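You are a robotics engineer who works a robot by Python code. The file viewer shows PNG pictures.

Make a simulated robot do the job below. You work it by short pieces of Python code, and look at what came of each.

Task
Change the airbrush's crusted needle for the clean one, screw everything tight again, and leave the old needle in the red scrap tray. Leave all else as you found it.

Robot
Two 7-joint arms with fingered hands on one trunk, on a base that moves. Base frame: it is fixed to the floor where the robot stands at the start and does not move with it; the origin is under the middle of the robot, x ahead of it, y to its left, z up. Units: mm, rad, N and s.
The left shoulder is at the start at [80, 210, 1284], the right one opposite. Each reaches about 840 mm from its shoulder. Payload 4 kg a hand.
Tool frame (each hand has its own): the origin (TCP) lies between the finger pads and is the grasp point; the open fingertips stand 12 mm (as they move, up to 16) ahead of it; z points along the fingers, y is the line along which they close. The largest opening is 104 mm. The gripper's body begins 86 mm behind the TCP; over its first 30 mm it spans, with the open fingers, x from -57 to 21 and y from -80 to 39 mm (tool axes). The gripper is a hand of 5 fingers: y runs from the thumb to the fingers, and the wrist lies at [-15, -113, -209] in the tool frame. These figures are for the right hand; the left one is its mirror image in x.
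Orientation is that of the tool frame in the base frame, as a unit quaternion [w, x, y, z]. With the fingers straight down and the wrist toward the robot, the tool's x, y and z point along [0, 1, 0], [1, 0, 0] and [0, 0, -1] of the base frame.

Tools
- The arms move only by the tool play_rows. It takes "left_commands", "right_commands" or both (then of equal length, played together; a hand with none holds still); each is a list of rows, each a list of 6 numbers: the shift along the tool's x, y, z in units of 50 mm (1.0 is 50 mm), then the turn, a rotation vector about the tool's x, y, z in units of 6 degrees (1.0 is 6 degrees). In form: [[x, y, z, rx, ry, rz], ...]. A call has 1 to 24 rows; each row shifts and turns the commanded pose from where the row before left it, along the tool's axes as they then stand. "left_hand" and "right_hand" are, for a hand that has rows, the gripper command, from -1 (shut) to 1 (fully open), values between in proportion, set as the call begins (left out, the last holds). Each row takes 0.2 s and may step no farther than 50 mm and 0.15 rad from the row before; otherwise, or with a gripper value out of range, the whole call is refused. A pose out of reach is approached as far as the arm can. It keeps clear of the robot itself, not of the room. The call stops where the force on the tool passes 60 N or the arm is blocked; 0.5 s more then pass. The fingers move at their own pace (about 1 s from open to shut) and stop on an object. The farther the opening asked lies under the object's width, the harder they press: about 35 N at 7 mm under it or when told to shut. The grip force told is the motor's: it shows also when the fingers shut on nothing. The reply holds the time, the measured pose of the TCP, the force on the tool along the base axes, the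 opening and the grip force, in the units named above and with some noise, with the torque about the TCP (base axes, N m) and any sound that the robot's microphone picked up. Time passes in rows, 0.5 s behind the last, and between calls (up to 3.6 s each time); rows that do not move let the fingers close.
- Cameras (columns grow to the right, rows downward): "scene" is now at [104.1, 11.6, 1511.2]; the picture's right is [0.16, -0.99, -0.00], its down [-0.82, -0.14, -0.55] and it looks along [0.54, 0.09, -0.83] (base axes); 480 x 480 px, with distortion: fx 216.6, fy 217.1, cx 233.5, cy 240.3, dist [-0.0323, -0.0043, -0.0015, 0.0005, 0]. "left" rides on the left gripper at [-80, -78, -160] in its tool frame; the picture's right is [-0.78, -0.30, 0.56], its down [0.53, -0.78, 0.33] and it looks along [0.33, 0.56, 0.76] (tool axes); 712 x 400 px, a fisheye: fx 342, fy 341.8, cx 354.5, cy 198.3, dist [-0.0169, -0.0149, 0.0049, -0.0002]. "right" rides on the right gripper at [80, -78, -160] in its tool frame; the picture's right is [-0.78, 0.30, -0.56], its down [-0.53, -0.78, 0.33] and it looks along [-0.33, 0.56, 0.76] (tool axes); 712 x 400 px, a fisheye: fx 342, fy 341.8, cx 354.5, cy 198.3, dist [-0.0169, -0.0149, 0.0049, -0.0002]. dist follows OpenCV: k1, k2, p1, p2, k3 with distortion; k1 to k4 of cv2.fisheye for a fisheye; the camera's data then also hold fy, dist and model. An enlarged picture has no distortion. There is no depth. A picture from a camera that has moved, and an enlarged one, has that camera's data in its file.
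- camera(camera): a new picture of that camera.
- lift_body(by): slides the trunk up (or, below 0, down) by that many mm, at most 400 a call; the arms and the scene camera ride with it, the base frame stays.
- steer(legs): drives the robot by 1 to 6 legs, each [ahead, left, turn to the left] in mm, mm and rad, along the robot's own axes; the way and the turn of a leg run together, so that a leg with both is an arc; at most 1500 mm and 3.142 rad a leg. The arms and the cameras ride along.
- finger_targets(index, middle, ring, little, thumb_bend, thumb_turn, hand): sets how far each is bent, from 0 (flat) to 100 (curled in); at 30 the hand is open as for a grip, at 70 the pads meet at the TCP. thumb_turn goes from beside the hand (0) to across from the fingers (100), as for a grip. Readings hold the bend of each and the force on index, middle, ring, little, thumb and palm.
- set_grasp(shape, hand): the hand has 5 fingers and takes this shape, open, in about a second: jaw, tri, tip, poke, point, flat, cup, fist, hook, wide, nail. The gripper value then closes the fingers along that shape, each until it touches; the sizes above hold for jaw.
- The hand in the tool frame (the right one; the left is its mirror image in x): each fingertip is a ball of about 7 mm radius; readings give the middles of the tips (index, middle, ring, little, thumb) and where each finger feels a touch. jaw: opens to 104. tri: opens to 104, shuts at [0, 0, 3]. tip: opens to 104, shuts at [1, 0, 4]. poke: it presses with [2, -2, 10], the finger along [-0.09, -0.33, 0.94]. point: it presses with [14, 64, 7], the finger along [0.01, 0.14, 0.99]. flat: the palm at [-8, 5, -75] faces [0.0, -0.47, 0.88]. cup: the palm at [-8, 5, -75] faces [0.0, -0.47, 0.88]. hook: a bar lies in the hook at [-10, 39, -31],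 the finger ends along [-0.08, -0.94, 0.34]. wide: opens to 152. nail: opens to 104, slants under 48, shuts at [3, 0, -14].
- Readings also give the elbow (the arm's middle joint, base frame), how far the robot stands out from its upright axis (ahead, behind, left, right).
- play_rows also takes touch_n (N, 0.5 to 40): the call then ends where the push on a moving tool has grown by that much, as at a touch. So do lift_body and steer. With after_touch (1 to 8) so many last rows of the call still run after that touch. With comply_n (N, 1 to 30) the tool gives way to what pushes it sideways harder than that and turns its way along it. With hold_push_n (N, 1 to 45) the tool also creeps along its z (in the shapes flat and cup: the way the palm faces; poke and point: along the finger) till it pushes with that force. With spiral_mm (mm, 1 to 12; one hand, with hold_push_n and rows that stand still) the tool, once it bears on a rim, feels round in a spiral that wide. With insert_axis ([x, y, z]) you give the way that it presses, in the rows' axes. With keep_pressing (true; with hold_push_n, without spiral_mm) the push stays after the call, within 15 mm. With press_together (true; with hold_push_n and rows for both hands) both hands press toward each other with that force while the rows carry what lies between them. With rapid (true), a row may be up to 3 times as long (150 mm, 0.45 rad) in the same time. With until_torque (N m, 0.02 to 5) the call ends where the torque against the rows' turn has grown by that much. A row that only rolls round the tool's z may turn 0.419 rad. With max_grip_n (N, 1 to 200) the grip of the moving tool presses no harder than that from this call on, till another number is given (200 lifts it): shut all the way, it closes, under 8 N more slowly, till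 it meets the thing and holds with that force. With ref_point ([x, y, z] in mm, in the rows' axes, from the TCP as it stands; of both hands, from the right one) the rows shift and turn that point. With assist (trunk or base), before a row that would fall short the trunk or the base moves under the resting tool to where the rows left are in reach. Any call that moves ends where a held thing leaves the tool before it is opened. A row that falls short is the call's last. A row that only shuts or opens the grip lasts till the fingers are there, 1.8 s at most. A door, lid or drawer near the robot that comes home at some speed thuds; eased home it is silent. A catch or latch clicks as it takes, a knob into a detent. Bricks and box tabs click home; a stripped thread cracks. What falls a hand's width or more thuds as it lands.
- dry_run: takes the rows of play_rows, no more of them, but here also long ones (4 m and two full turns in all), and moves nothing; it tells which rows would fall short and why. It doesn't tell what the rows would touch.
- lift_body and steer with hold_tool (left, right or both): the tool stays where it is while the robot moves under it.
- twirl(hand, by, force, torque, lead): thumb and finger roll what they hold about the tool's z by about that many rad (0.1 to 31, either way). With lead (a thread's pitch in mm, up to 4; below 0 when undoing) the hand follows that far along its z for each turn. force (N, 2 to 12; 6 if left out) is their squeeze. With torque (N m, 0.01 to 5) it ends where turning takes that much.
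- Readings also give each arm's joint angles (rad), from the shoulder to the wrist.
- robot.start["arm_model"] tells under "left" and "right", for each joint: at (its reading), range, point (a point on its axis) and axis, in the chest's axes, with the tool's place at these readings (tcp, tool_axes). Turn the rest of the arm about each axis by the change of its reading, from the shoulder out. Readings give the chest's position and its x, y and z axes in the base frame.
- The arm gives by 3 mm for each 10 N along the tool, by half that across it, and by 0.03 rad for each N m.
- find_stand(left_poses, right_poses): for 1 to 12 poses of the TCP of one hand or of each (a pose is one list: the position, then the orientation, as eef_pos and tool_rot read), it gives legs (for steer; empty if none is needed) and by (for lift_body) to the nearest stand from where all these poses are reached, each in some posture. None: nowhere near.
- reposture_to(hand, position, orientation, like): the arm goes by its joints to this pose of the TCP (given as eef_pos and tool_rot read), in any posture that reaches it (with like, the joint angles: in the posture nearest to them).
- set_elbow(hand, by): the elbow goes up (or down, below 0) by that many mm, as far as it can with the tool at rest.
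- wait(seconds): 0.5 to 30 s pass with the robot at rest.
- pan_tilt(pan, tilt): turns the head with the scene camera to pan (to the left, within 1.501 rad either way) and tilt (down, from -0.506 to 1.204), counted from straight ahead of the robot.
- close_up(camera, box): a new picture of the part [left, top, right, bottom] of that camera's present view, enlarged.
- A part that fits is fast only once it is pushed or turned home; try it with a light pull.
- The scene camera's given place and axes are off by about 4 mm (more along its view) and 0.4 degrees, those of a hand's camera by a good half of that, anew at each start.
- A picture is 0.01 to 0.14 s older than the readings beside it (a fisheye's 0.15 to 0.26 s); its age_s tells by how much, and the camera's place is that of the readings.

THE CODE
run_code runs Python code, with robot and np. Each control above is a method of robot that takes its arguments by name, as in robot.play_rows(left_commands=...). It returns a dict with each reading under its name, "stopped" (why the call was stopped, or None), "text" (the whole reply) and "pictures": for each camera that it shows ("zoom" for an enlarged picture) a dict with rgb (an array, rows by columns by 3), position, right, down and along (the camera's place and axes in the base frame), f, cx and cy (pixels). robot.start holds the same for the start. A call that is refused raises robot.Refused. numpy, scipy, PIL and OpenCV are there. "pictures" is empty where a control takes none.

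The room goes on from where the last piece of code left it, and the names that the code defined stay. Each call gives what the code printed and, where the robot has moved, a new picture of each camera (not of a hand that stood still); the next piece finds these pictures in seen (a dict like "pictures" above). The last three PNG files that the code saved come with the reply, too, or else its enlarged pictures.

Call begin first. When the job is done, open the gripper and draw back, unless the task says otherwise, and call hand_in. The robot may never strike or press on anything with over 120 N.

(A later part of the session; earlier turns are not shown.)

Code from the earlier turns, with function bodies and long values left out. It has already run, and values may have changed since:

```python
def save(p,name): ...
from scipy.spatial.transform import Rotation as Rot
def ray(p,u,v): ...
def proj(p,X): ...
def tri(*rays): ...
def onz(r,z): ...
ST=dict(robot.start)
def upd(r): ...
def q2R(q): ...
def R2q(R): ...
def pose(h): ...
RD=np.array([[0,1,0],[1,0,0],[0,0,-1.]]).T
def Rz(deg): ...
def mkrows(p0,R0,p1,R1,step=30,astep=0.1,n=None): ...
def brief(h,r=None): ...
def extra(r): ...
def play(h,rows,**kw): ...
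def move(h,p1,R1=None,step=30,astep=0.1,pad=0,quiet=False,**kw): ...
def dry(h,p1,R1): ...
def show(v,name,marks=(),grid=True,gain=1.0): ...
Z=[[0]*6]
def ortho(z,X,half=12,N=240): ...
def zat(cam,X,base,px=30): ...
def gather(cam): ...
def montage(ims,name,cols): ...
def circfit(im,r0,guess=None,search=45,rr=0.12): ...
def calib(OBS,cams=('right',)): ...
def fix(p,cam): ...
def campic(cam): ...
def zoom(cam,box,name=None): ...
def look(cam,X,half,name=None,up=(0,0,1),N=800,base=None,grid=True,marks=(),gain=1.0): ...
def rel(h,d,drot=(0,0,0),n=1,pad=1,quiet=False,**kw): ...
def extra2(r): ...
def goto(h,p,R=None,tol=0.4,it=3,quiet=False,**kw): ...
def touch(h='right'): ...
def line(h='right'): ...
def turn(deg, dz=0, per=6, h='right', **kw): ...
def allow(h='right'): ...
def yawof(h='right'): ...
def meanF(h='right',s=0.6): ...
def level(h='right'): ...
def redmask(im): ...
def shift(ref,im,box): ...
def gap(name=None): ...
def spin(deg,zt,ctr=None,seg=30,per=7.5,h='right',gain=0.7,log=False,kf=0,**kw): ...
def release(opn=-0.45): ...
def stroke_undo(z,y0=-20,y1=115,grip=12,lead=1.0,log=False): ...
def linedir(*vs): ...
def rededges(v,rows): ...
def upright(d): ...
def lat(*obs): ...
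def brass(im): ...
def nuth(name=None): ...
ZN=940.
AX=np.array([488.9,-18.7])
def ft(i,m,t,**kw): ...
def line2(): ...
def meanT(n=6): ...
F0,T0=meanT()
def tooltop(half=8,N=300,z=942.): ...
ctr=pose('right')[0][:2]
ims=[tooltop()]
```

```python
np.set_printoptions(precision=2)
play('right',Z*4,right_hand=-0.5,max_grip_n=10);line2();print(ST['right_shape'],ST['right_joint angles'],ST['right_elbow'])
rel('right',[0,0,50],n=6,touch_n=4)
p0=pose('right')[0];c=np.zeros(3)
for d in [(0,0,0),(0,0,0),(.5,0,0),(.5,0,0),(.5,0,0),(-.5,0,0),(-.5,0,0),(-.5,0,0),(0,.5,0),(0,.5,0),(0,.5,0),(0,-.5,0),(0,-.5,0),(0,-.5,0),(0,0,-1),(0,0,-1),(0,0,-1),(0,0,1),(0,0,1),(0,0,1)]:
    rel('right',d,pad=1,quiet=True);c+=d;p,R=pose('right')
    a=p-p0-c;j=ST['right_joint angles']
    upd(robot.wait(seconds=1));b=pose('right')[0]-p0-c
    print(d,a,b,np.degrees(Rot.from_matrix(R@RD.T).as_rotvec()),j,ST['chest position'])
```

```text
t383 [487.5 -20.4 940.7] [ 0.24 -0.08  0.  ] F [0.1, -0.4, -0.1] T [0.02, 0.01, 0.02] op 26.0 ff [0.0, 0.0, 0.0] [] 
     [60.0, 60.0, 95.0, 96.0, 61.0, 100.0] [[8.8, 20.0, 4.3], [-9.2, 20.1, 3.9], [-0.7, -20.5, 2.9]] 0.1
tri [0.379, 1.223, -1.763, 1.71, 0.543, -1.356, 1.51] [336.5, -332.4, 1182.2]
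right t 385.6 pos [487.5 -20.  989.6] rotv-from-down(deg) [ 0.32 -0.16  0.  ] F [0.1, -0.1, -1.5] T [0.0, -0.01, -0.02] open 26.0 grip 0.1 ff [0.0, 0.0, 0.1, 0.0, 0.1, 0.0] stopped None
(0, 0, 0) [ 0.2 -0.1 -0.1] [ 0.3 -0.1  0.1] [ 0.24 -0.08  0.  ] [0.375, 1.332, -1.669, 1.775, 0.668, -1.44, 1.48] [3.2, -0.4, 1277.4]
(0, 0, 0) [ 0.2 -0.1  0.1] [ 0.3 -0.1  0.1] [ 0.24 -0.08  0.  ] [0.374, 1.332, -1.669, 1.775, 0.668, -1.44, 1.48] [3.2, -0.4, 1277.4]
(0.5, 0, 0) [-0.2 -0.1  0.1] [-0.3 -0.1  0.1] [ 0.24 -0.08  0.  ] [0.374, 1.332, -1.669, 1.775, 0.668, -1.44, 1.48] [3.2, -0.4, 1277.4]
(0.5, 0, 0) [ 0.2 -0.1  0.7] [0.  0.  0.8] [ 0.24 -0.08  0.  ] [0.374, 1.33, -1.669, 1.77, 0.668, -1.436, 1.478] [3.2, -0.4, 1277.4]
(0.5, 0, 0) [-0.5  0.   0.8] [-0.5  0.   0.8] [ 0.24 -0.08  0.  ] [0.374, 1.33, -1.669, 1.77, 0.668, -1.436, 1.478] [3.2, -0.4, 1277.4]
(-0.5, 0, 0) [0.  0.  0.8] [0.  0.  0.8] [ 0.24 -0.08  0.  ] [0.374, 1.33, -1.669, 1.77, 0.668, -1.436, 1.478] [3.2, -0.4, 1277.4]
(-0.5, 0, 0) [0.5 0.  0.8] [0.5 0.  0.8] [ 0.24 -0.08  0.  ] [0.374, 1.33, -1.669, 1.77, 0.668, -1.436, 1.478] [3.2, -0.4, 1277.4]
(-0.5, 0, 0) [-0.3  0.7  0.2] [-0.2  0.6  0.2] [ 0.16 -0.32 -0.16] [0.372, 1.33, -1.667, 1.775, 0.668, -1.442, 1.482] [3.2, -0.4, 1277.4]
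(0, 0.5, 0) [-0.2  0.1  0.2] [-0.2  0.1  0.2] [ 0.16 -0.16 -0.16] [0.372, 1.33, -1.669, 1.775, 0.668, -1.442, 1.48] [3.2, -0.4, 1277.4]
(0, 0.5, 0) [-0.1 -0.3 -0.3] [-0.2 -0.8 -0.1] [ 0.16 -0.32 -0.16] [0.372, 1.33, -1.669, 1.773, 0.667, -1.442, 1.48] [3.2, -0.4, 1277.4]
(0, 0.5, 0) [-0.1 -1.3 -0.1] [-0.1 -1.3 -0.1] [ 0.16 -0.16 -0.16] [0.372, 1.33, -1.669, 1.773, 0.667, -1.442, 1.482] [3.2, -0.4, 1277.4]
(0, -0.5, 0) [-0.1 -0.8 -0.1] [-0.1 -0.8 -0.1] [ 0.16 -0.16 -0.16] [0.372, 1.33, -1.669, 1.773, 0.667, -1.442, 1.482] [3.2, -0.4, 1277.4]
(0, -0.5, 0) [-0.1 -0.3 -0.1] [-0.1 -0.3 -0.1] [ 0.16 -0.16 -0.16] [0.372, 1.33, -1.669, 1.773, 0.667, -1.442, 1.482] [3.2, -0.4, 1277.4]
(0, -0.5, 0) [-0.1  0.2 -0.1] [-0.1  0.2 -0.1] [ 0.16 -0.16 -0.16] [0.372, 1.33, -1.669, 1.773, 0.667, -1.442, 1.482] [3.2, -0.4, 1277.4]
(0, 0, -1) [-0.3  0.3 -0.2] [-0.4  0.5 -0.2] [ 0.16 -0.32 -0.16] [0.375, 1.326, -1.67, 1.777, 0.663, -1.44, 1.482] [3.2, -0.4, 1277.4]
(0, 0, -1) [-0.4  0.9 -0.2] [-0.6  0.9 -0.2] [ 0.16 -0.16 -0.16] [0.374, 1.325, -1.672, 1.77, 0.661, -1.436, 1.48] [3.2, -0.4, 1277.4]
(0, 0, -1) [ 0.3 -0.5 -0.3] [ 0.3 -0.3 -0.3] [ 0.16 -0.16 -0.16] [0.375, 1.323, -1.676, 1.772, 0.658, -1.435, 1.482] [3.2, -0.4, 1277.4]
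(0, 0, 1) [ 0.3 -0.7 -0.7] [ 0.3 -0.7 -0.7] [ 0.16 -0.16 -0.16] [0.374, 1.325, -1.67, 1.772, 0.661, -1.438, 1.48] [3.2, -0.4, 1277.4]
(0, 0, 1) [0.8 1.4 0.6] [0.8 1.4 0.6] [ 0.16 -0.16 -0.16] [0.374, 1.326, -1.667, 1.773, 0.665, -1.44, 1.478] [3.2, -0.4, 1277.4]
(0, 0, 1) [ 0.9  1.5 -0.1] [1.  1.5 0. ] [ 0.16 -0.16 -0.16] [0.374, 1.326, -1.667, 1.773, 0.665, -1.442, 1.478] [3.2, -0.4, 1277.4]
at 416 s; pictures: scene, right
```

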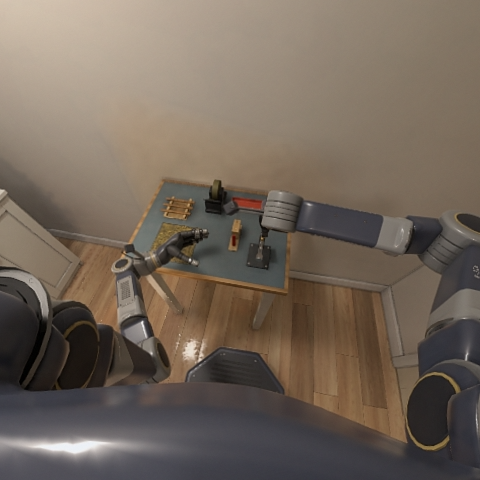

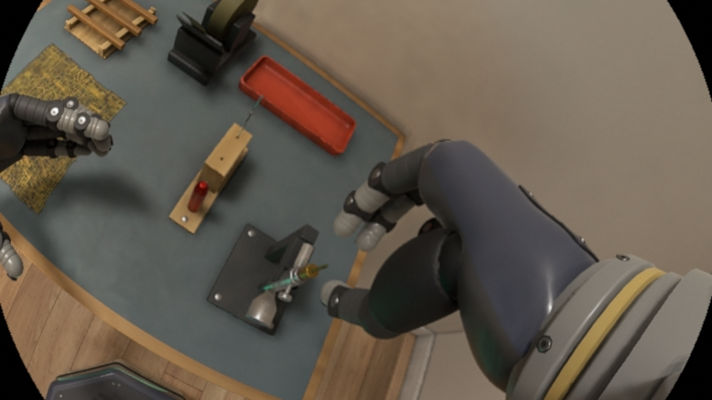

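```python
def settle(h,p,R=None,tol=0.6,tries=8,w=(1,1,0.6),quiet=False,**kw):
    p=np.array(p,float);w=np.array(w)
    move(h,p,R,quiet=True,pad=2,**kw)
    for i in range(tries):
        if ST['stopped']: break
        e=p-pose(h)[0]
        if np.linalg.norm(e*w)<tol: break
        rel(h,0.55*e,pad=1,quiet=True)
    if not quiet: line(h)
AX=np.array([488.8,-18.7])
settle('right',[AX[0],AX[1],965],Rz(0)@RD,tries=2)
settle('right',[AX[0],AX[1],ZN],None,step=6,touch_n=4)
ims=[tooltop()]
play('right',Z*8,right_hand=-1,max_grip_n=10);line2()
play('right',Z*5,max_grip_n=18);line2();print(meanT(3));line2()
ims.append(tooltop())
N1=look('right',[489,-19,940],20,'b.png')
for i in range(4):
    spin(10,ZN,per=2.5,gain=0.3);line2();ims.append(tooltop())
print(meanT(5))
montage(ims,'a.png',3)
N2=look('right',[489,-19,940],20,'c.png')
```

```text
t418 [489.5 -19.  964.7] [0.16 0.49 0.49] F [0.7, -0.5, -0.3] T [0.0, -0.04, 0.0] op 26.0 ff [0.1, 0.0, 0.0] [] 
t421 [488.9 -19.2 940.5] [0.16 0.49 0.49] F [-0.4, 0.0, 0.4] T [-0.01, 0.0, -0.02] op 26.0 ff [0.1, 0.1, 0.0] [] 
t424 [487.  -17.8 938.4] [0.16 0.49 0.49] F [-3.5, -0.7, -0.3] T [0.0, 0.05, 0.0] op 1.1 ff [3.7, 5.7, 9.0] [' [[3.8, 4.7, 2.8], [-5.2, 5.3, 3.0], -, -, [0.1, -1.9, 2.3]]'] 
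     [71.0, 70.0, 100.0, 100.0, 70.0, 100.0] [[8.9, 5.9, 3.0], [-9.0, 6.2, 2.8], [0.4, -8.1, 3.0]] 10.1
t425 [487.  -17.9 938.2] [0.16 0.49 0.49] F [-3.1, -1.2, 0.4] T [0.04, 0.03, 0.01] op 0.8 ff [10.6, 15.0, 15.6] [' [[3.7, 4.5, 2.7], [-5.4, 4.1, 2.8], -, -, [0.4, -1.7, 1.7]]'] 
     [71.0, 71.0, 100.0, 100.0, 70.0, 100.0] [[8.7, 4.7, 3.7], [-9.6, 5.5, 3.2], [3.0, -6.5, 1.4]] 18.5
(array([-3.06, -1.09,  0.01]), array([-0.01,  0.01,  0.01]))
t426 [487.  -17.9 938.2] [0.16 0.49 0.49] F [-3.1, -0.7, 0.6] T [-0.02, 0.03, 0.02] op 0.8 ff [10.7, 15.1, 15.7] [' [[4.3, 4.5, 2.7], [-4.3, 4.4, 3.3], -, -, [1.4, -1.0, 1.8]]'] 
     [71.0, 71.0, 100.0, 100.0, 70.0, 100.0] [[8.7, 4.7, 3.7], [-9.6, 5.5, 3.2], [3.0, -6.5, 1.4]] 17.3
t427 [487.4 -18.3 938.1] [ 0.    0.49 10.39] F [-3.1, -1.2, 0.2] T [-0.02, 0.02, 0.01] op 0.1 ff [10.2, 15.3, 15.5] [' [[3.9, 2.9, 3.2], [-5.6, 4.1, 2.1], -, -, [1.8, -1.2, 1.3]]'] 
     [70.0, 71.0, 100.0, 100.0, 70.0, 100.0] [[7.2, 6.6, 3.9], [-9.0, 3.0, 2.5], [5.3, -6.0, 2.6]] 18.2
t428 [485.5 -19.1 938.2] [-0.33  0.49 20.11] F [-6.4, -1.0, -0.4] T [-0.01, 0.02, -0.02] op 0.0 ff [0.0, 20.3, 20.0] [' [-, [-4.4, 4.8, 1.7], -, -, [3.9, -0.2, 1.3]]'] 
     [72.0, 71.0, 100.0, 100.0, 72.0, 100.0] [[8.3, 1.6, 2.2], [-9.0, 3.0, 2.5], [5.9, -3.6, 1.4]] 17.9
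t430 [487.7 -19.3 938.4] [-0.57  0.41 29.59] F [-7.8, -2.8, -0.4] T [0.06, 0.1, 0.05] op 0.0 ff [11.1, 21.7, 15.8] [' [[3.3, 2.5, 1.8], [-4.8, 4.0, 2.0], -, -, [4.1, 0.2, 0.6]]'] 
     [72.0, 72.0, 100.0, 100.0, 73.0, 99.0] [[8.3, 1.6, 2.2], [-8.3, 1.1, 1.3], [7.6, -2.2, 1.2]] 18.3
t431 [492.5 -19.  939.4] [-0.25  0.25 39.95] F [2.7, 0.4, -1.0] T [-0.03, 0.01, 0.0] op 0.0 ff [0.1, 10.1, 0.1] [' [-, [-4.1, -2.1, 4.4], -, -, -]'] 
     [68.0, 74.0, 100.0, 100.0, 74.0, 98.0] [[8.2, 8.3, 5.0], [-8.7, -4.5, -0.6], [11.6, 3.3, 0.2]] 17.7
(array([ 2.69,  0.28, -1.41]), array([ 0.  , -0.01, -0.01]))
at 434 s; pictures: scene, right, b.png, a.png, c.png
```

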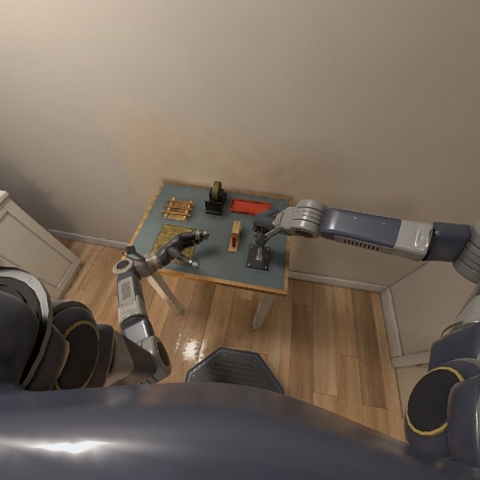

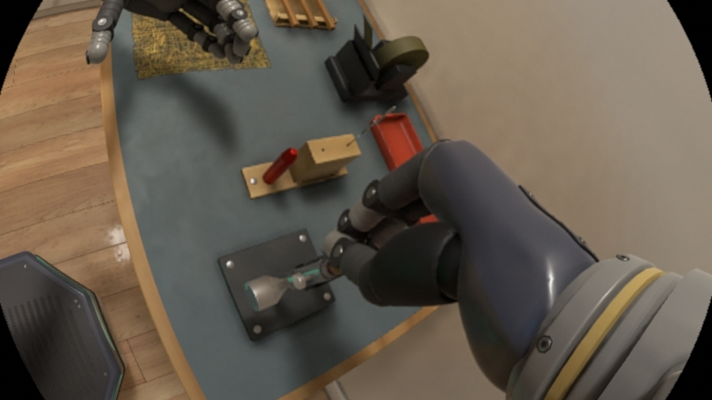

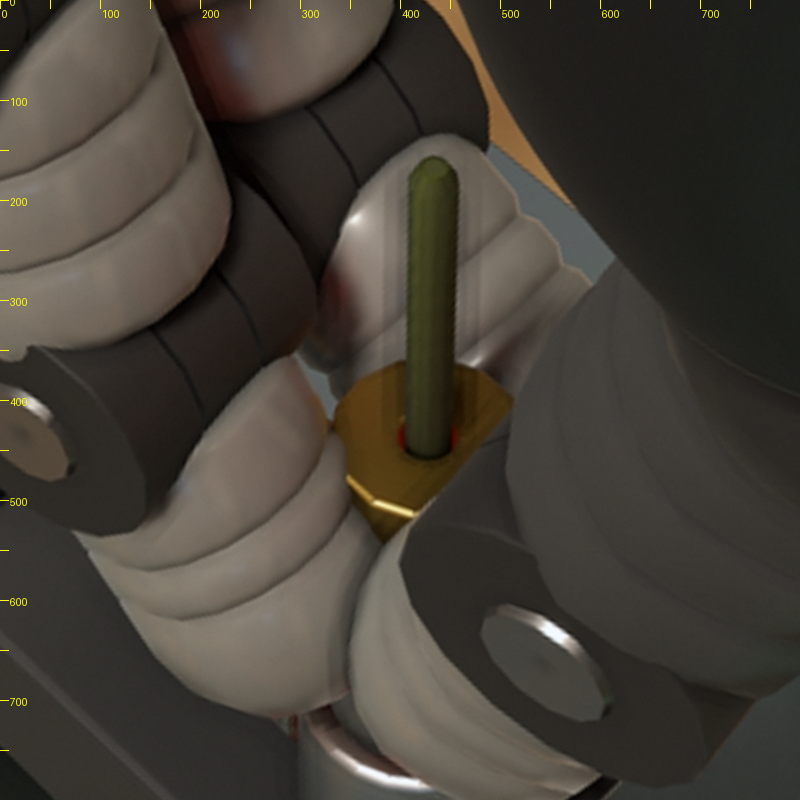

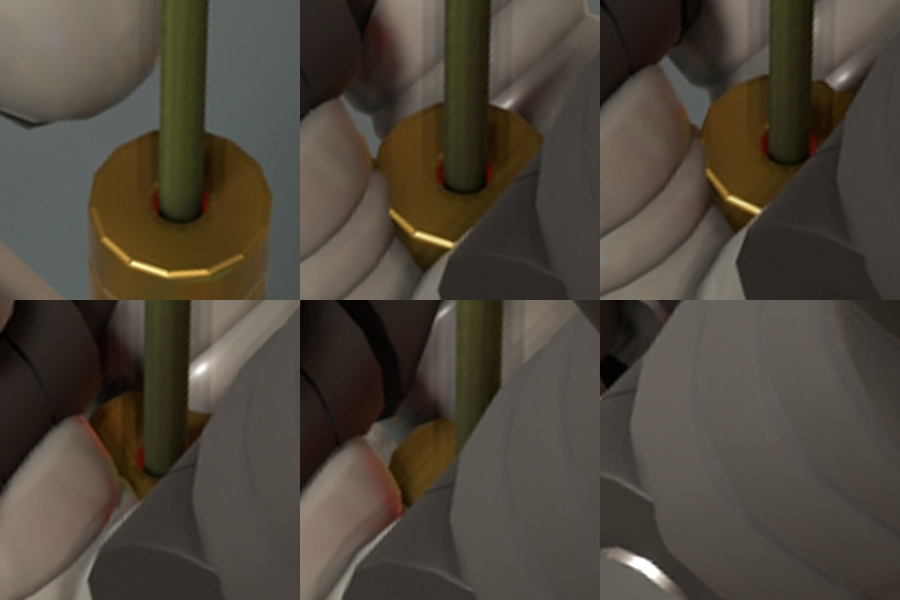

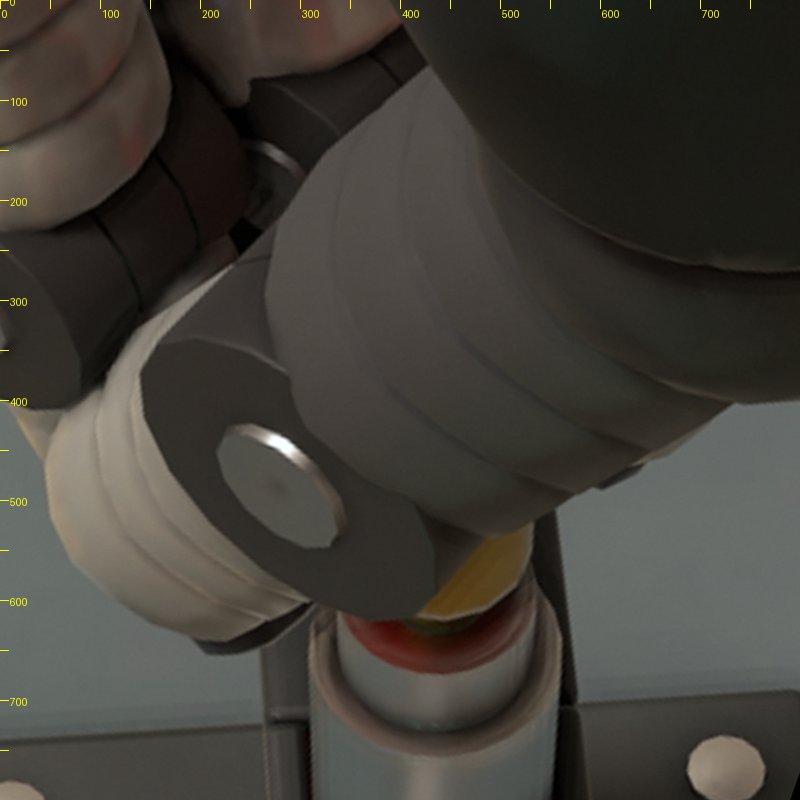

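```python
play('right',Z*4,right_hand=-0.5);line2()
settle('right',[AX[0],AX[1],ZN],Rz(-10)@RD,tries=3)
print(nuth('a.png')[:2])
def nut_tool():
    p,R=pose('right');return (R.T@(np.array([AX[0],AX[1],p[2]])-p))[:2]
def Ftool():
    return pose('right')[1].T@meanF()
R=pose('right')[1]
ft(62,62,52)
settle('right',np.array([AX[0],AX[1],ZN])-R@np.array([-2.2,-6,0]),None,tries=3,max_grip_n=200)
ft(69,69,52);line2()
for i in range(7):
    rel('right',R@np.array([0,-1.5,0]),n=2,quiet=True)
    f=Ftool();print('nut',nut_tool(),'Ftool',f);line2()
    if np.linalg.norm(f)>14: break
N1=look('right',[489,-19,940],20,'b.png')
```

```text
t435 [490.5 -17.2 940.5] [-0.17  0.33 39.95] F [0.2, 0.2, 0.1] T [-0.01, 0.0, 0.01] op 25.8 ff [0.1, 0.0, 0.0] [] 
     [60.0, 60.0, 95.0, 96.0, 60.0, 100.0] [[8.3, 19.7, 4.2], [-8.4, 20.4, 4.0], [0.2, -20.7, 2.8]] 0.0
t439 [489.9 -18.7 938.9] [ 0.   -0.32 -9.57] F [1.3, -0.2, 0.8] T [0.03, 0.01, -0.01] op 25.8 ff [0.0, 0.0, 0.0] [] 
([np.float64(-0.38), np.float64(-0.45)], 0.96)
t442 [494.7 -19.7 938.8] [ 0.08 -0.24 -9.57] F [-0.9, 0.8, 0.7] T [0.02, -0.01, -0.03] op 34.1 ff [0.1, 0.1, 0.0] [] 
t443 [494.7 -19.8 938.7] [ 0.08 -0.24 -9.57] F [0.7, 0.7, -0.5] T [0.0, -0.02, 0.0] op 25.3 ff [0.0, 0.0, 0.0] [] 
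     [68.0, 69.0, 95.0, 96.0, 58.0, 100.0] [[6.0, 8.6, 4.2], [-11.5, 8.0, 3.8], [-1.4, -30.9, 3.0]] 0.0
nut [-1.83 -4.25] Ftool [ 0.17  0.26 -0.27]
t444 [493.3 -17.6 940.1] [ 0.08 -0.24 -9.57] F [-0.1, -0.6, -0.2] T [0.01, 0.0, -0.01] op 25.3 ff [0.0, 0.0, 0.0] [] 
     [69.0, 69.0, 95.0, 96.0, 58.0, 100.0] [[6.0, 8.6, 4.2], [-11.5, 8.0, 3.8], [-1.4, -30.9, 3.0]] 0.1
nut [-1.83 -4.25] Ftool [-0.11  0.38  0.15]
t446 [493.3 -17.6 939.5] [ 0.08 -0.24 -9.57] F [0.4, 0.1, 0.5] T [0.02, 0.01, -0.01] op 25.3 ff [0.0, 0.0, 0.1] [] 
     [69.0, 69.0, 95.0, 96.0, 58.0, 100.0] [[6.0, 8.6, 4.2], [-11.5, 8.0, 3.8], [-1.4, -30.9, 3.0]] 0.1
nut [-2.72 -1.67] Ftool [ 0.05 -0.02 -0.16]
t447 [490.9 -16.3 939. ] [ 0.08 -0.24 -9.57] F [-0.3, 0.1, 0.8] T [-0.02, -0.01, 0.01] op 25.3 ff [0.0, 0.0, 0.0] [] 
     [69.0, 69.0, 95.0, 96.0, 58.0, 100.0] [[6.0, 8.6, 4.2], [-11.5, 8.0, 3.8], [-1.4, -30.9, 3.0]] 0.0
nut [-1.46 -0.26] Ftool [-0.04 -0.6  -0.5 ]
t449 [489.3 -17.3 938.6] [ 0.08 -0.24 -9.57] F [0.5, -0.5, -0.4] T [-0.03, 0.02, -0.01] op 25.3 ff [0.1, 0.1, 0.0] [] 
     [68.0, 69.0, 95.0, 96.0, 58.0, 100.0] [[6.0, 8.6, 4.2], [-11.5, 8.0, 3.8], [-1.4, -30.9, 3.0]] 0.4
nut [-0.92 -0.05] Ftool [0.56 1.04 0.41]
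t450 [489.  -17.8 939.6] [ 0.08 -0.24 -9.57] F [0.4, 0.5, 0.2] T [0.0, 0.0, 0.03] op 25.7 ff [1.0, 0.1, 0.0] [' [[2.3, 3.4, 3.2], -, -, -, -]'] 
     [68.0, 69.0, 95.0, 96.0, 58.0, 100.0] [[5.1, 9.3, 4.1], [-11.5, 8.0, 3.8], [-1.4, -30.9, 3.0]] 0.6
nut [-1.41  1.86] Ftool [ 1.28  1.94 -0.21]
t452 [487.2 -17.  938.4] [ 0.   -0.32 -9.57] F [0.7, 1.5, -0.9] T [0.0, -0.01, 0.04] op 23.5 ff [1.3, 0.7, 0.0] [' [[1.7, 4.6, 2.7], [-6.1, 5.2, 4.2], -, -, -]'] 
     [70.0, 69.0, 95.0, 96.0, 58.0, 100.0] [[8.4, 5.6, 2.6], [-10.8, 8.3, 3.9], [-1.4, -30.9, 3.0]] 0.7
nut [-1.33  2.35] Ftool [2.83 2.77 0.63]
t454 [486.7 -17.  940.1] [ 0.   -0.32 -9.57] F [1.2, 0.6, -0.6] T [0.02, 0.02, 0.04] op 29.8 ff [0.7, 1.1, 0.0] [' [[0.5, 8.0, 6.1], [-6.6, 6.1, 3.2], -, -, -]'] 
     [62.0, 68.0, 95.0, 96.0, 58.0, 100.0] [[2.3, 13.4, 6.1], [-10.6, 9.6, 4.7], [-1.4, -30.9, 3.0]] 1.3
at 454 s; pictures: scene, right, a.png, b.png
```

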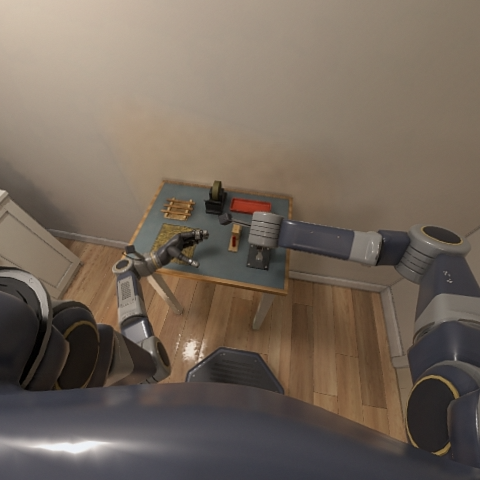

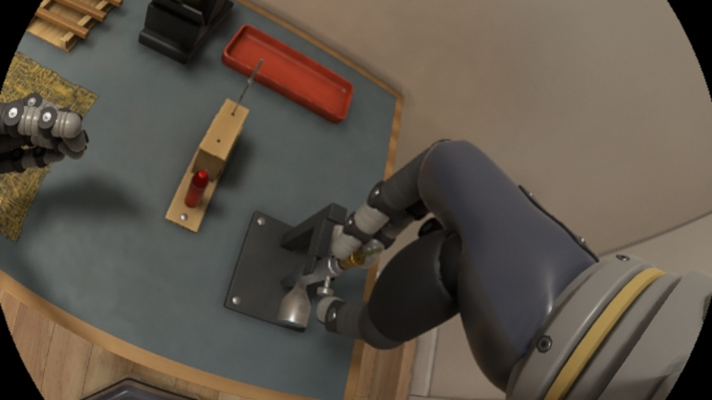

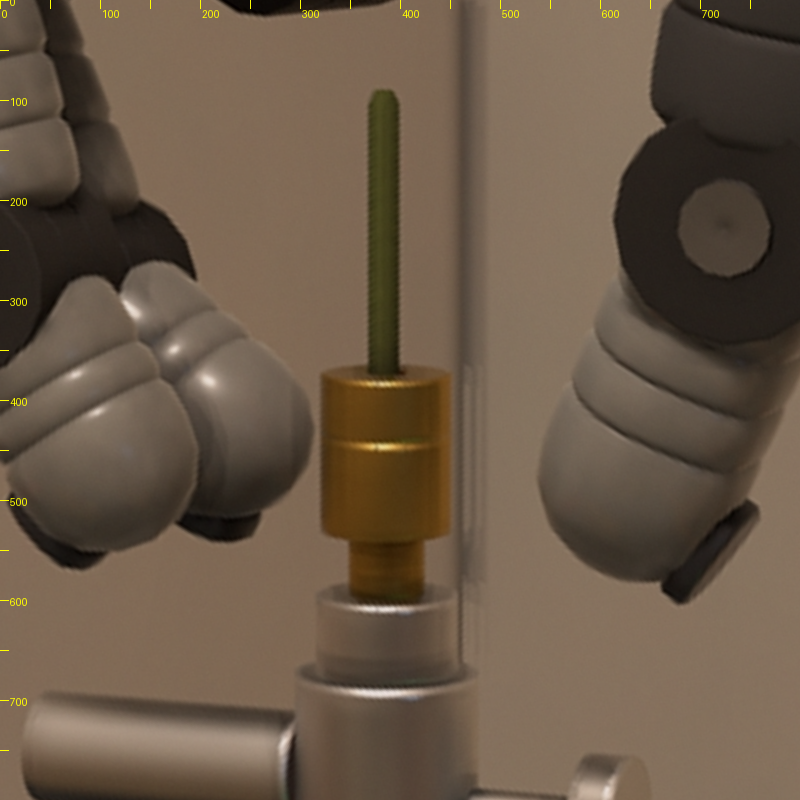

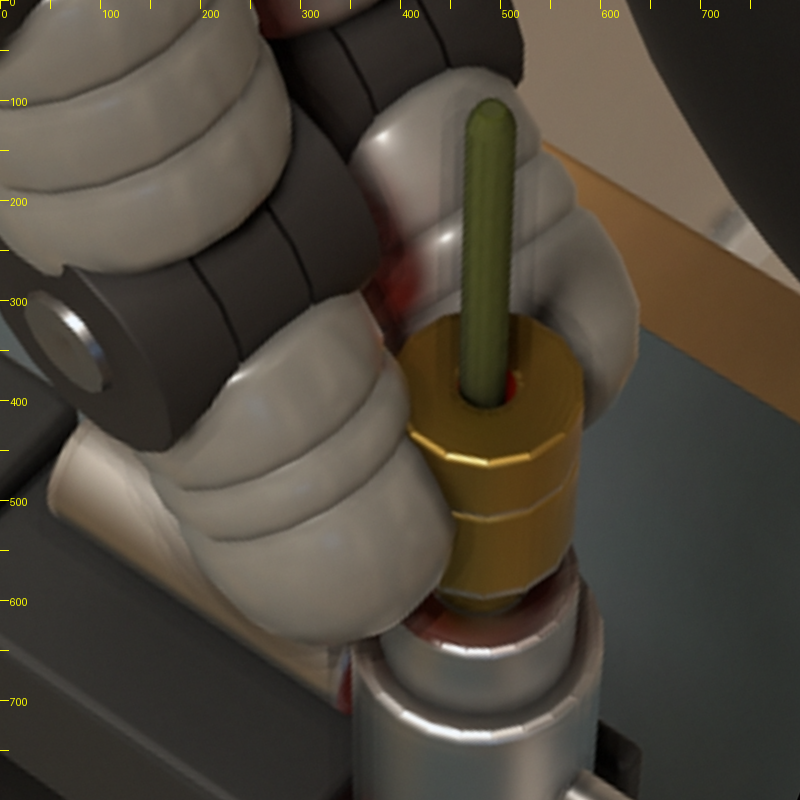

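```python
play('right',Z*4,right_hand=-0.3,max_grip_n=10);line2()
rel('right',[2,0,60],n=8,touch_n=4)
RHZ=np.array([[0,0,1],[1,0,0],[0,1,0.]]).T
print(np.linalg.det(RHZ))
move('right',[480,-90,1030],Rz(0)@RD,pad=1)
r=upd(robot.set_grasp(shape='tip',hand='right'))
dry('right',[470,-110,990],Rz(-20)@RHZ)
dry('right',[489,-19,936],Rz(-35)@RHZ)
dry('right',[489,-19,936],Rz(10)@RHZ)
print(ST['right_joint angles'],ST['right_elbow'])
print(nuth('a.png')[:2])
```

```text
t455 [485.7 -16.9 939.8] [ 0.08 -0.24 -9.57] F [0.5, -0.2, 0.3] T [0.0, -0.02, 0.02] op 36.9 ff [0.1, 0.1, 0.0] [] 
     [56.0, 56.0, 95.0, 96.0, 55.0, 100.0] [[9.2, 24.8, 4.0], [-9.0, 25.5, 4.0], [-0.1, -25.5, 2.8]] 0.1
right t 458.2 pos [ 489.1  -15.3 1000.9] rotv-from-down(deg) [ 0.08 -0.24 -9.57] F [0.3, 0.3, -0.1] T [0.0, -0.01, -0.03] open 36.9 grip 0.0 ff [0.1, 0.1, 0.1, 0.1, 0.0, 0.1] stopped None
1.0
right t 459.4 pos [ 479.   -89.1 1027.7] rotv-from-down(deg) [-0.16 -0.16 -0.49] F [-0.2, -0.3, 0.1] T [0.0, 0.04, -0.03] open 36.9 grip 0.1 ff [0.0, 0.1, 0.0, 0.0, 0.0, 0.1] stopped None
  | right joints allow a turn about the tool's z of: [1.92, -3.84]
every row is in reach
right fingertips at the last pose, as now bent (base frame): [[523.0, -125.0, 991.0], [450.0, -150.0, 982.0], [444.0, -158.0, 966.0], [441.0, -164.0, 955.0], [414.0, -88.0, 991.0]]
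every row is in reach
right fingertips at the last pose, as now bent (base frame): [[536.0, -47.0, 936.0], [458.0, -54.0, 927.0], [451.0, -59.0, 911.0], [446.0, -64.0, 900.0], [440.0, 17.0, 937.0]]
every row is in reach
right fingertips at the last pose, as now bent (base frame): [[542.0, -4.0, 937.0], [492.0, -64.0, 928.0], [491.0, -73.0, 912.0], [491.0, -80.0, 901.0], [430.0, -27.0, 937.0]]
[0.632, 1.354, -1.609, 1.948, 0.724, -1.457, 1.344] [303.1, -398.8, 1220.4]
([np.float64(-0.45), np.float64(-0.45)], 0.98)
at 462 s; pictures: scene, right, a.png
```

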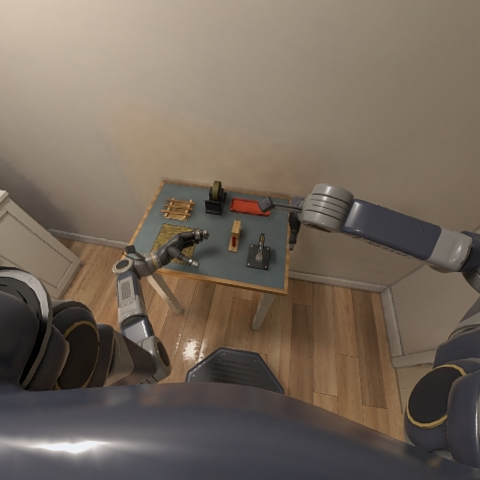

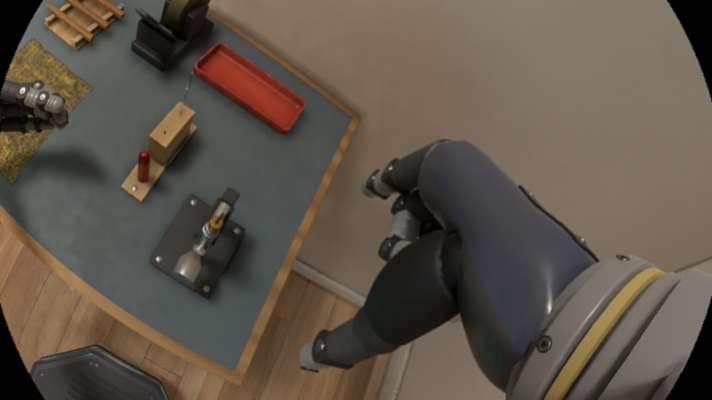

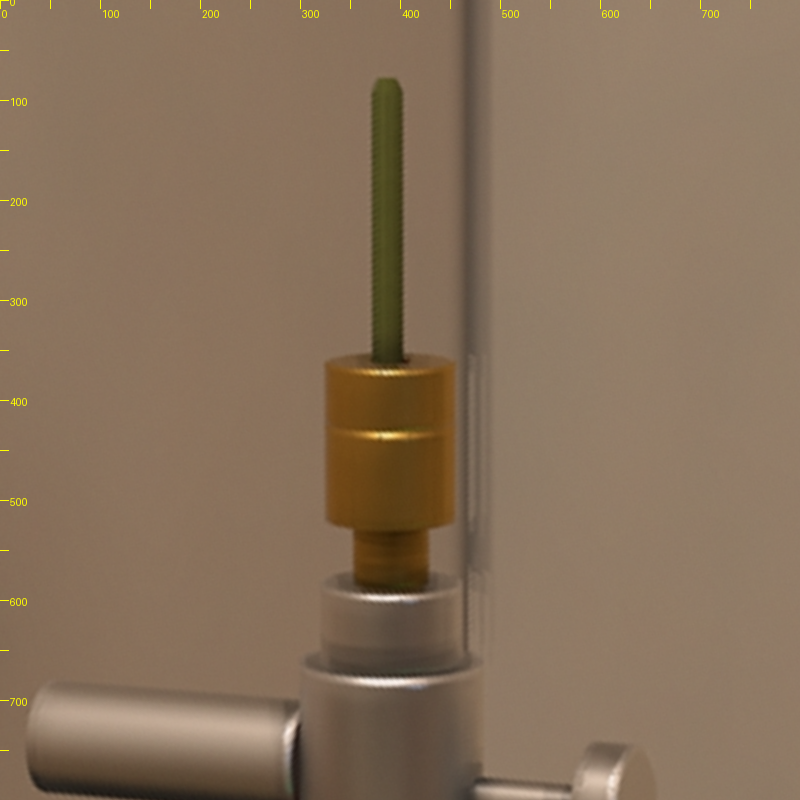

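```python
move('right',[465,-120,1000],Rz(-25)@RHZ,right_hand=-0.45,pad=1)
print(ST['right_joint angles'],ST['right_elbow'])
Rh=Rz(-25)@RHZ
NUT=np.array([488.8,-18.7,936.])
move('right',NUT-Rh[:,2]*80,Rh,step=15,pad=1,touch_n=5)
settle('right',NUT-Rh[:,2]*30,Rh,step=10,touch_n=4,tries=3)
upd(robot.wait(seconds=0.5));print(ST['right_fingertips'],ST['right_joint angles'],ST['right_elbow'])
N0=look('left',[484,-25,925],60,'a.png')
N1=look('right',[484,-25,925],50,'b.png')
N2=look('scene',[484,-40,925],90,'c.png',up=(1,0,0))
```

```text
right t 468.4 pos [ 463.6 -119.7 1000.3] rotv-from-down(deg) [ 88.51 -19.3  -19.75] F [-0.7, -0.3, -0.2] T [0.0, 0.0, 0.01] open 28.5 grip 0.0 ff [0.0, 0.0, 0.0, 0.1, 0.0, 0.1] stopped None
  | right joints allow a turn about the tool's z of: [3.491, -6.283]
[1.761, 0.728, -2.327, 1.733, 0.614, 0.337, 1.501] [25.9, -413.8, 1068.4]
right t 471.6 pos [455.2 -89.3 936.5] rotv-from-down(deg) [ 88.43 -19.28 -19.37] F [0.0, 0.5, -0.7] T [0.05, -0.01, 0.01] open 28.5 grip 0.0 ff [0.0, 0.0, 0.0, 0.1, 0.1, 0.0] stopped None
  | right joints allow a turn about the tool's z of: [3.665, -6.283]
t476 [477.5 -45.6 936.9] [ 88.75 -20.03 -19.67] F [-0.1, -0.2, 0.9] T [-0.01, -0.01, -0.02] op 28.5 ff [0.0, 0.1, 0.0] [] 
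[[0.9, 21.3, 3.6], [-9.2, -4.2, -47.5], [-25.5, -7.1, -55.5], [-35.8, -7.5, -62.2], [-0.2, -23.3, 2.5]] [1.6, 0.478, -2.334, 1.471, 0.724, 0.447, 1.25] [58.9, -359.5, 1022.4]
at 476 s; pictures: scene, right, a.png, b.png, c.png
```

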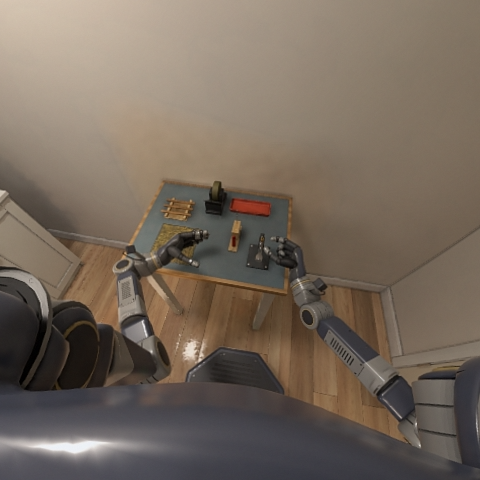

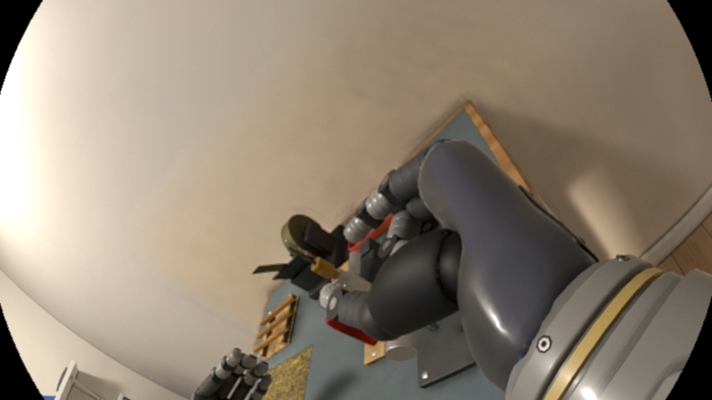

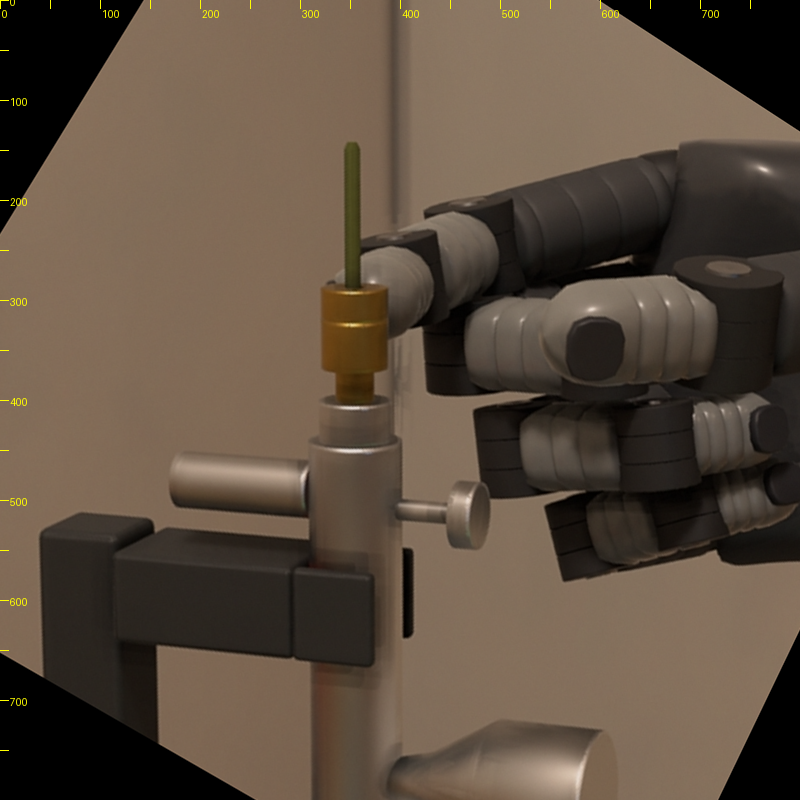

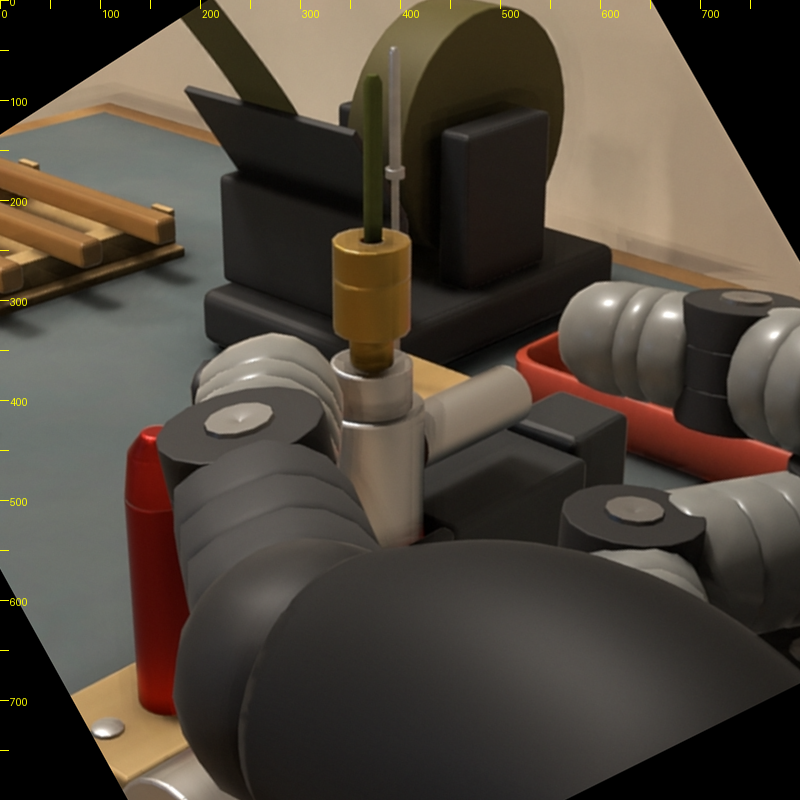

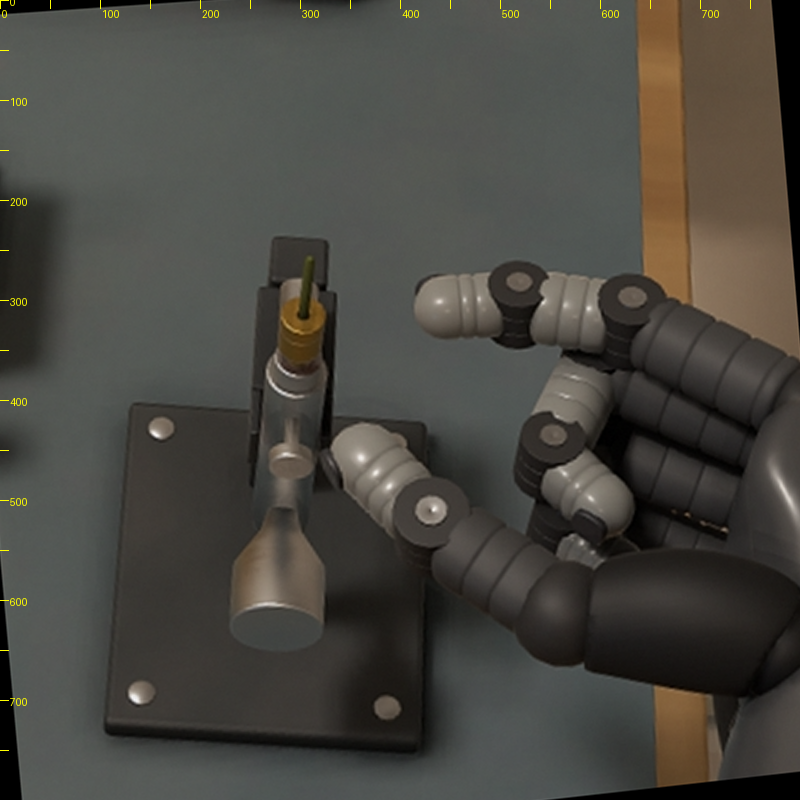

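```python
ix=tri(ray(N0,385,293),ray(N1,606,328));th=tri(ray(N0,590,333),ray(N1,262,392));nu=tri(ray(N0,354,328),ray(N1,372,287))
print(ix,th,nu)
p,R=pose('right');tips=[p+R@np.array(ST['right_fingertips'][k]) for k in(0,4)];print(tips)
off=(tips[0]-ix[0]+tips[1]-th[0])/2;print(off,'nut in reading frame',nu[0]+off)
ixs=onz(ray(N2,442,307),937);ths=onz(ray(N2,365,455),937);nus=onz(ray(N2,300,332),937)
print(nus+(tips[0]-ixs+tips[1]-ths)/2)
```

```text
(array([494.43, -48.15, 937.63]), [0.12, 0.12]) (array([456.08, -29.  , 936.41]), [0.45, 0.45]) (array([488.23, -16.64, 936.88]), [0.11, 0.11])
[array([498.29, -51.45, 937.98]), array([457.5 , -33.38, 936.76])]
[ 2.64 -3.84  0.35] nut in reading frame [490.88 -20.49 937.22]
[489.29 -19.13 937.37]
at 476 s; pictures: none, as the robot has not moved
```

```python
NUT=np.array([490.0,-19.8,937.0]);GP=np.array([0.3,-0.8,3.3])
Rh=Rz(-30)@RHZ
settle('right',NUT-Rh@GP,Rh,step=6,touch_n=4,w=(1,1,1))
play('right',Z*4,right_hand=-0.7);upd(robot.wait(seconds=0.5));line2()
N0=look('left',[488,-18,937],30,'a.png')
N1=look('right',[488,-18,937],25,'b.png')
N2=look('scene',[488,-20,937],60,'c.png',up=(1,0,0))
```

```text
t481 [488.7 -23.3 936.3] [ 87.37 -23.14 -23.59] F [0.3, 0.4, -0.4] T [0.0, 0.01, 0.02] op 28.5 ff [0.0, 0.0, 0.0] [] 
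t483 [488.8 -23.3 936.3] [ 87.37 -23.14 -23.59] F [0.2, 0.9, 0.4] T [-0.01, 0.0, -0.01] op 17.0 ff [0.2, 0.1, 0.0] [] 
     [63.0, 93.0, 95.0, 96.0, 64.0, 100.0] [[0.1, 15.2, 3.6], [-9.2, -4.2, -47.5], [-0.3, -15.8, 3.2]] 0.0
at 483 s; pictures: scene, right, a.png, b.png, c.png
```

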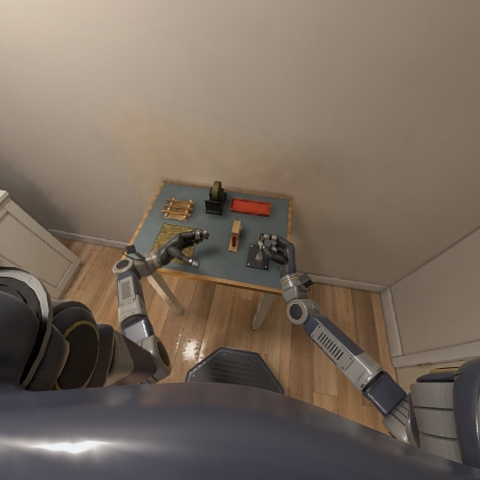

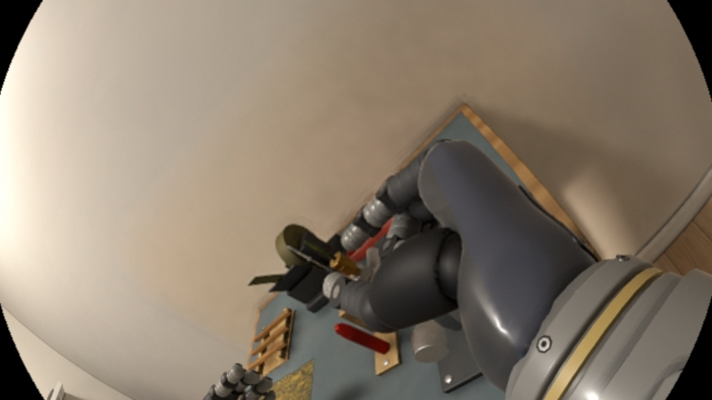

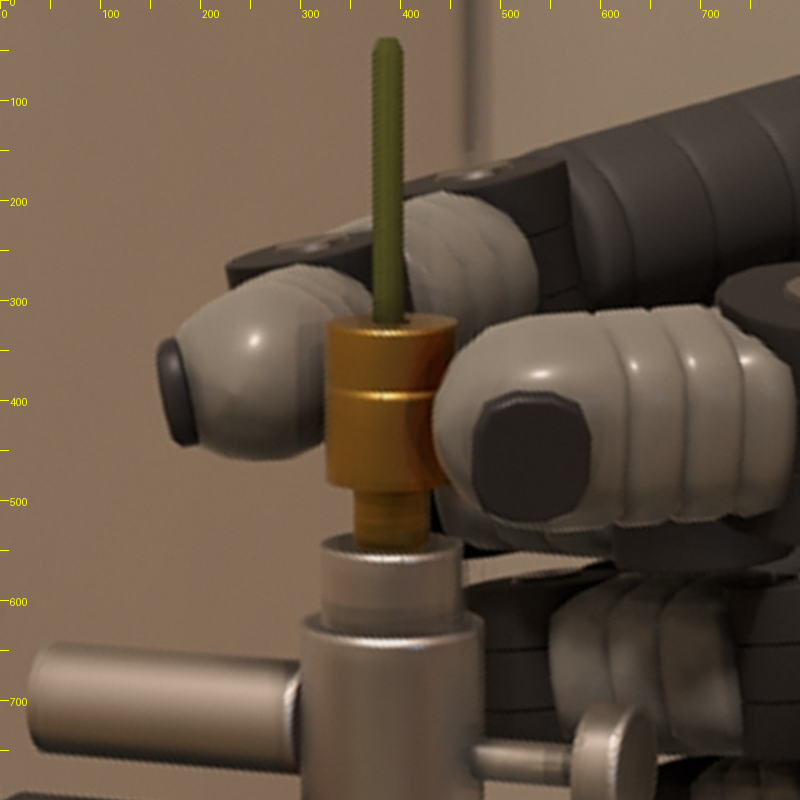

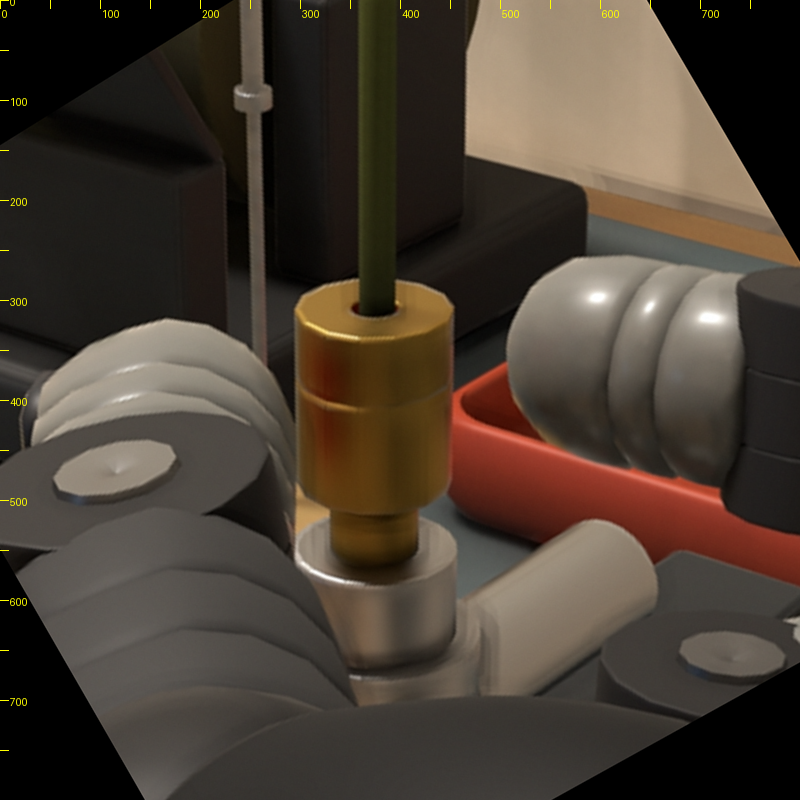

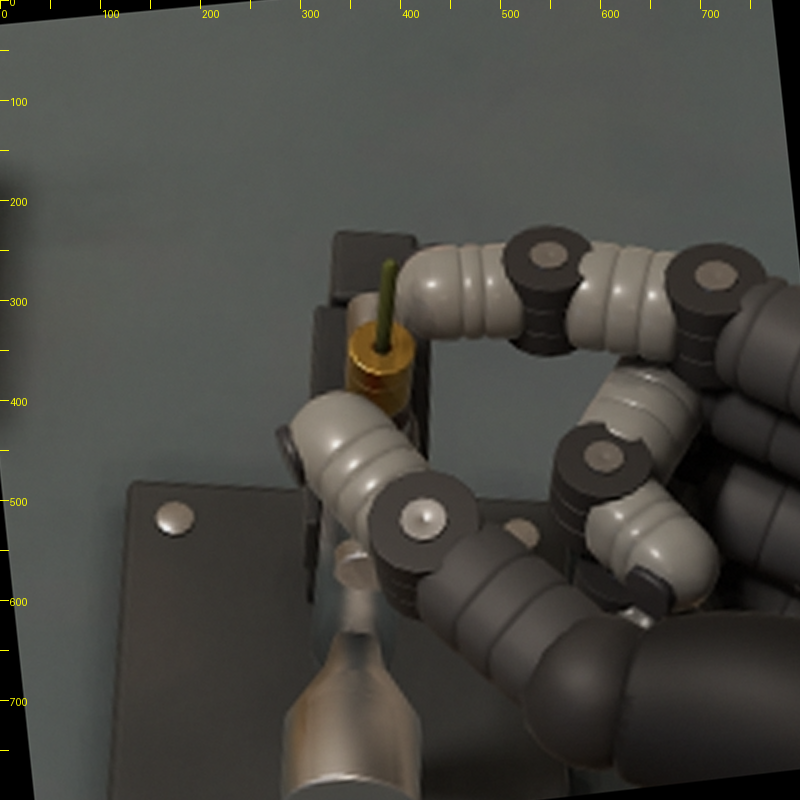

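```python
x=lat((N0,-7),(N1,-11),(N2,-9))
NUT=np.array([490.2,-18.7,936.6])
settle('right',NUT-Rh@GP,None,step=6,touch_n=4,w=(1,1,1))
play('right',Z*7,right_hand=-1,max_grip_n=10);line2()
play('right',Z*5,max_grip_n=18);line2();print(meanT(4));line2()
def nuttop(N=300): return look('right',[488.3,-16.8,939],9,N=N)['rgb']
ims=[nuttop()]
N0=look('left',[488,-18,937],30,'a.png')
N2=look('scene',[488,-20,937],60,'c.png',up=(1,0,0))
```

```text
lat [0.23 1.19] res [-0.1  -0.16  0.16]
t488 [489.1 -23.2 936.6] [ 87.37 -23.14 -23.59] F [0.1, 0.1, 0.2] T [0.03, 0.0, 0.01] op 17.0 ff [0.1, 0.0, 0.1] [] 
t490 [488.7 -22.9 936.7] [ 87.34 -22.95 -23.49] F [-1.7, 1.0, -0.1] T [0.0, -0.03, 0.01] op 4.9 ff [8.1, 0.0, 9.9] [' [[0.6, 4.3, 3.3], -, -, -, [0.1, -4.6, 3.7]]'] 
     [68.0, 99.0, 100.0, 100.0, 68.0, 100.0] [[0.8, 8.4, 4.0], [-8.3, -3.0, -57.1], [0.7, -10.0, 2.9]] 9.3
t491 [488.6 -22.9 936.5] [ 87.34 -22.95 -23.49] F [-1.6, 1.5, -0.5] T [-0.03, 0.03, 0.04] op 3.8 ff [15.6, 0.0, 18.0] [' [[2.2, 4.0, 4.6], -, -, -, [0.1, -4.7, 2.7]]'] 
     [69.0, 100.0, 100.0, 100.0, 69.0, 100.0] [[2.2, 7.6, 3.4], [-8.3, -2.6, -58.9], [0.7, -10.0, 2.9]] 18.3
(array([-2.  ,  0.95, -0.13]), array([-0.01,  0.04,  0.  ]))
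t493 [488.7 -22.9 936.4] [ 87.34 -22.95 -23.49] F [-2.1, 1.0, 0.0] T [0.0, 0.04, 0.01] op 3.8 ff [15.7, 0.0, 18.2] [' [[2.5, 4.2, 3.2], -, -, -, [0.7, -4.3, 3.5]]'] 
     [69.0, 100.0, 100.0, 100.0, 69.0, 100.0] [[2.2, 7.6, 3.4], [-8.3, -2.6, -58.9], [0.7, -10.0, 2.9]] 18.0
at 493 s; pictures: scene, right, a.png, c.png
```

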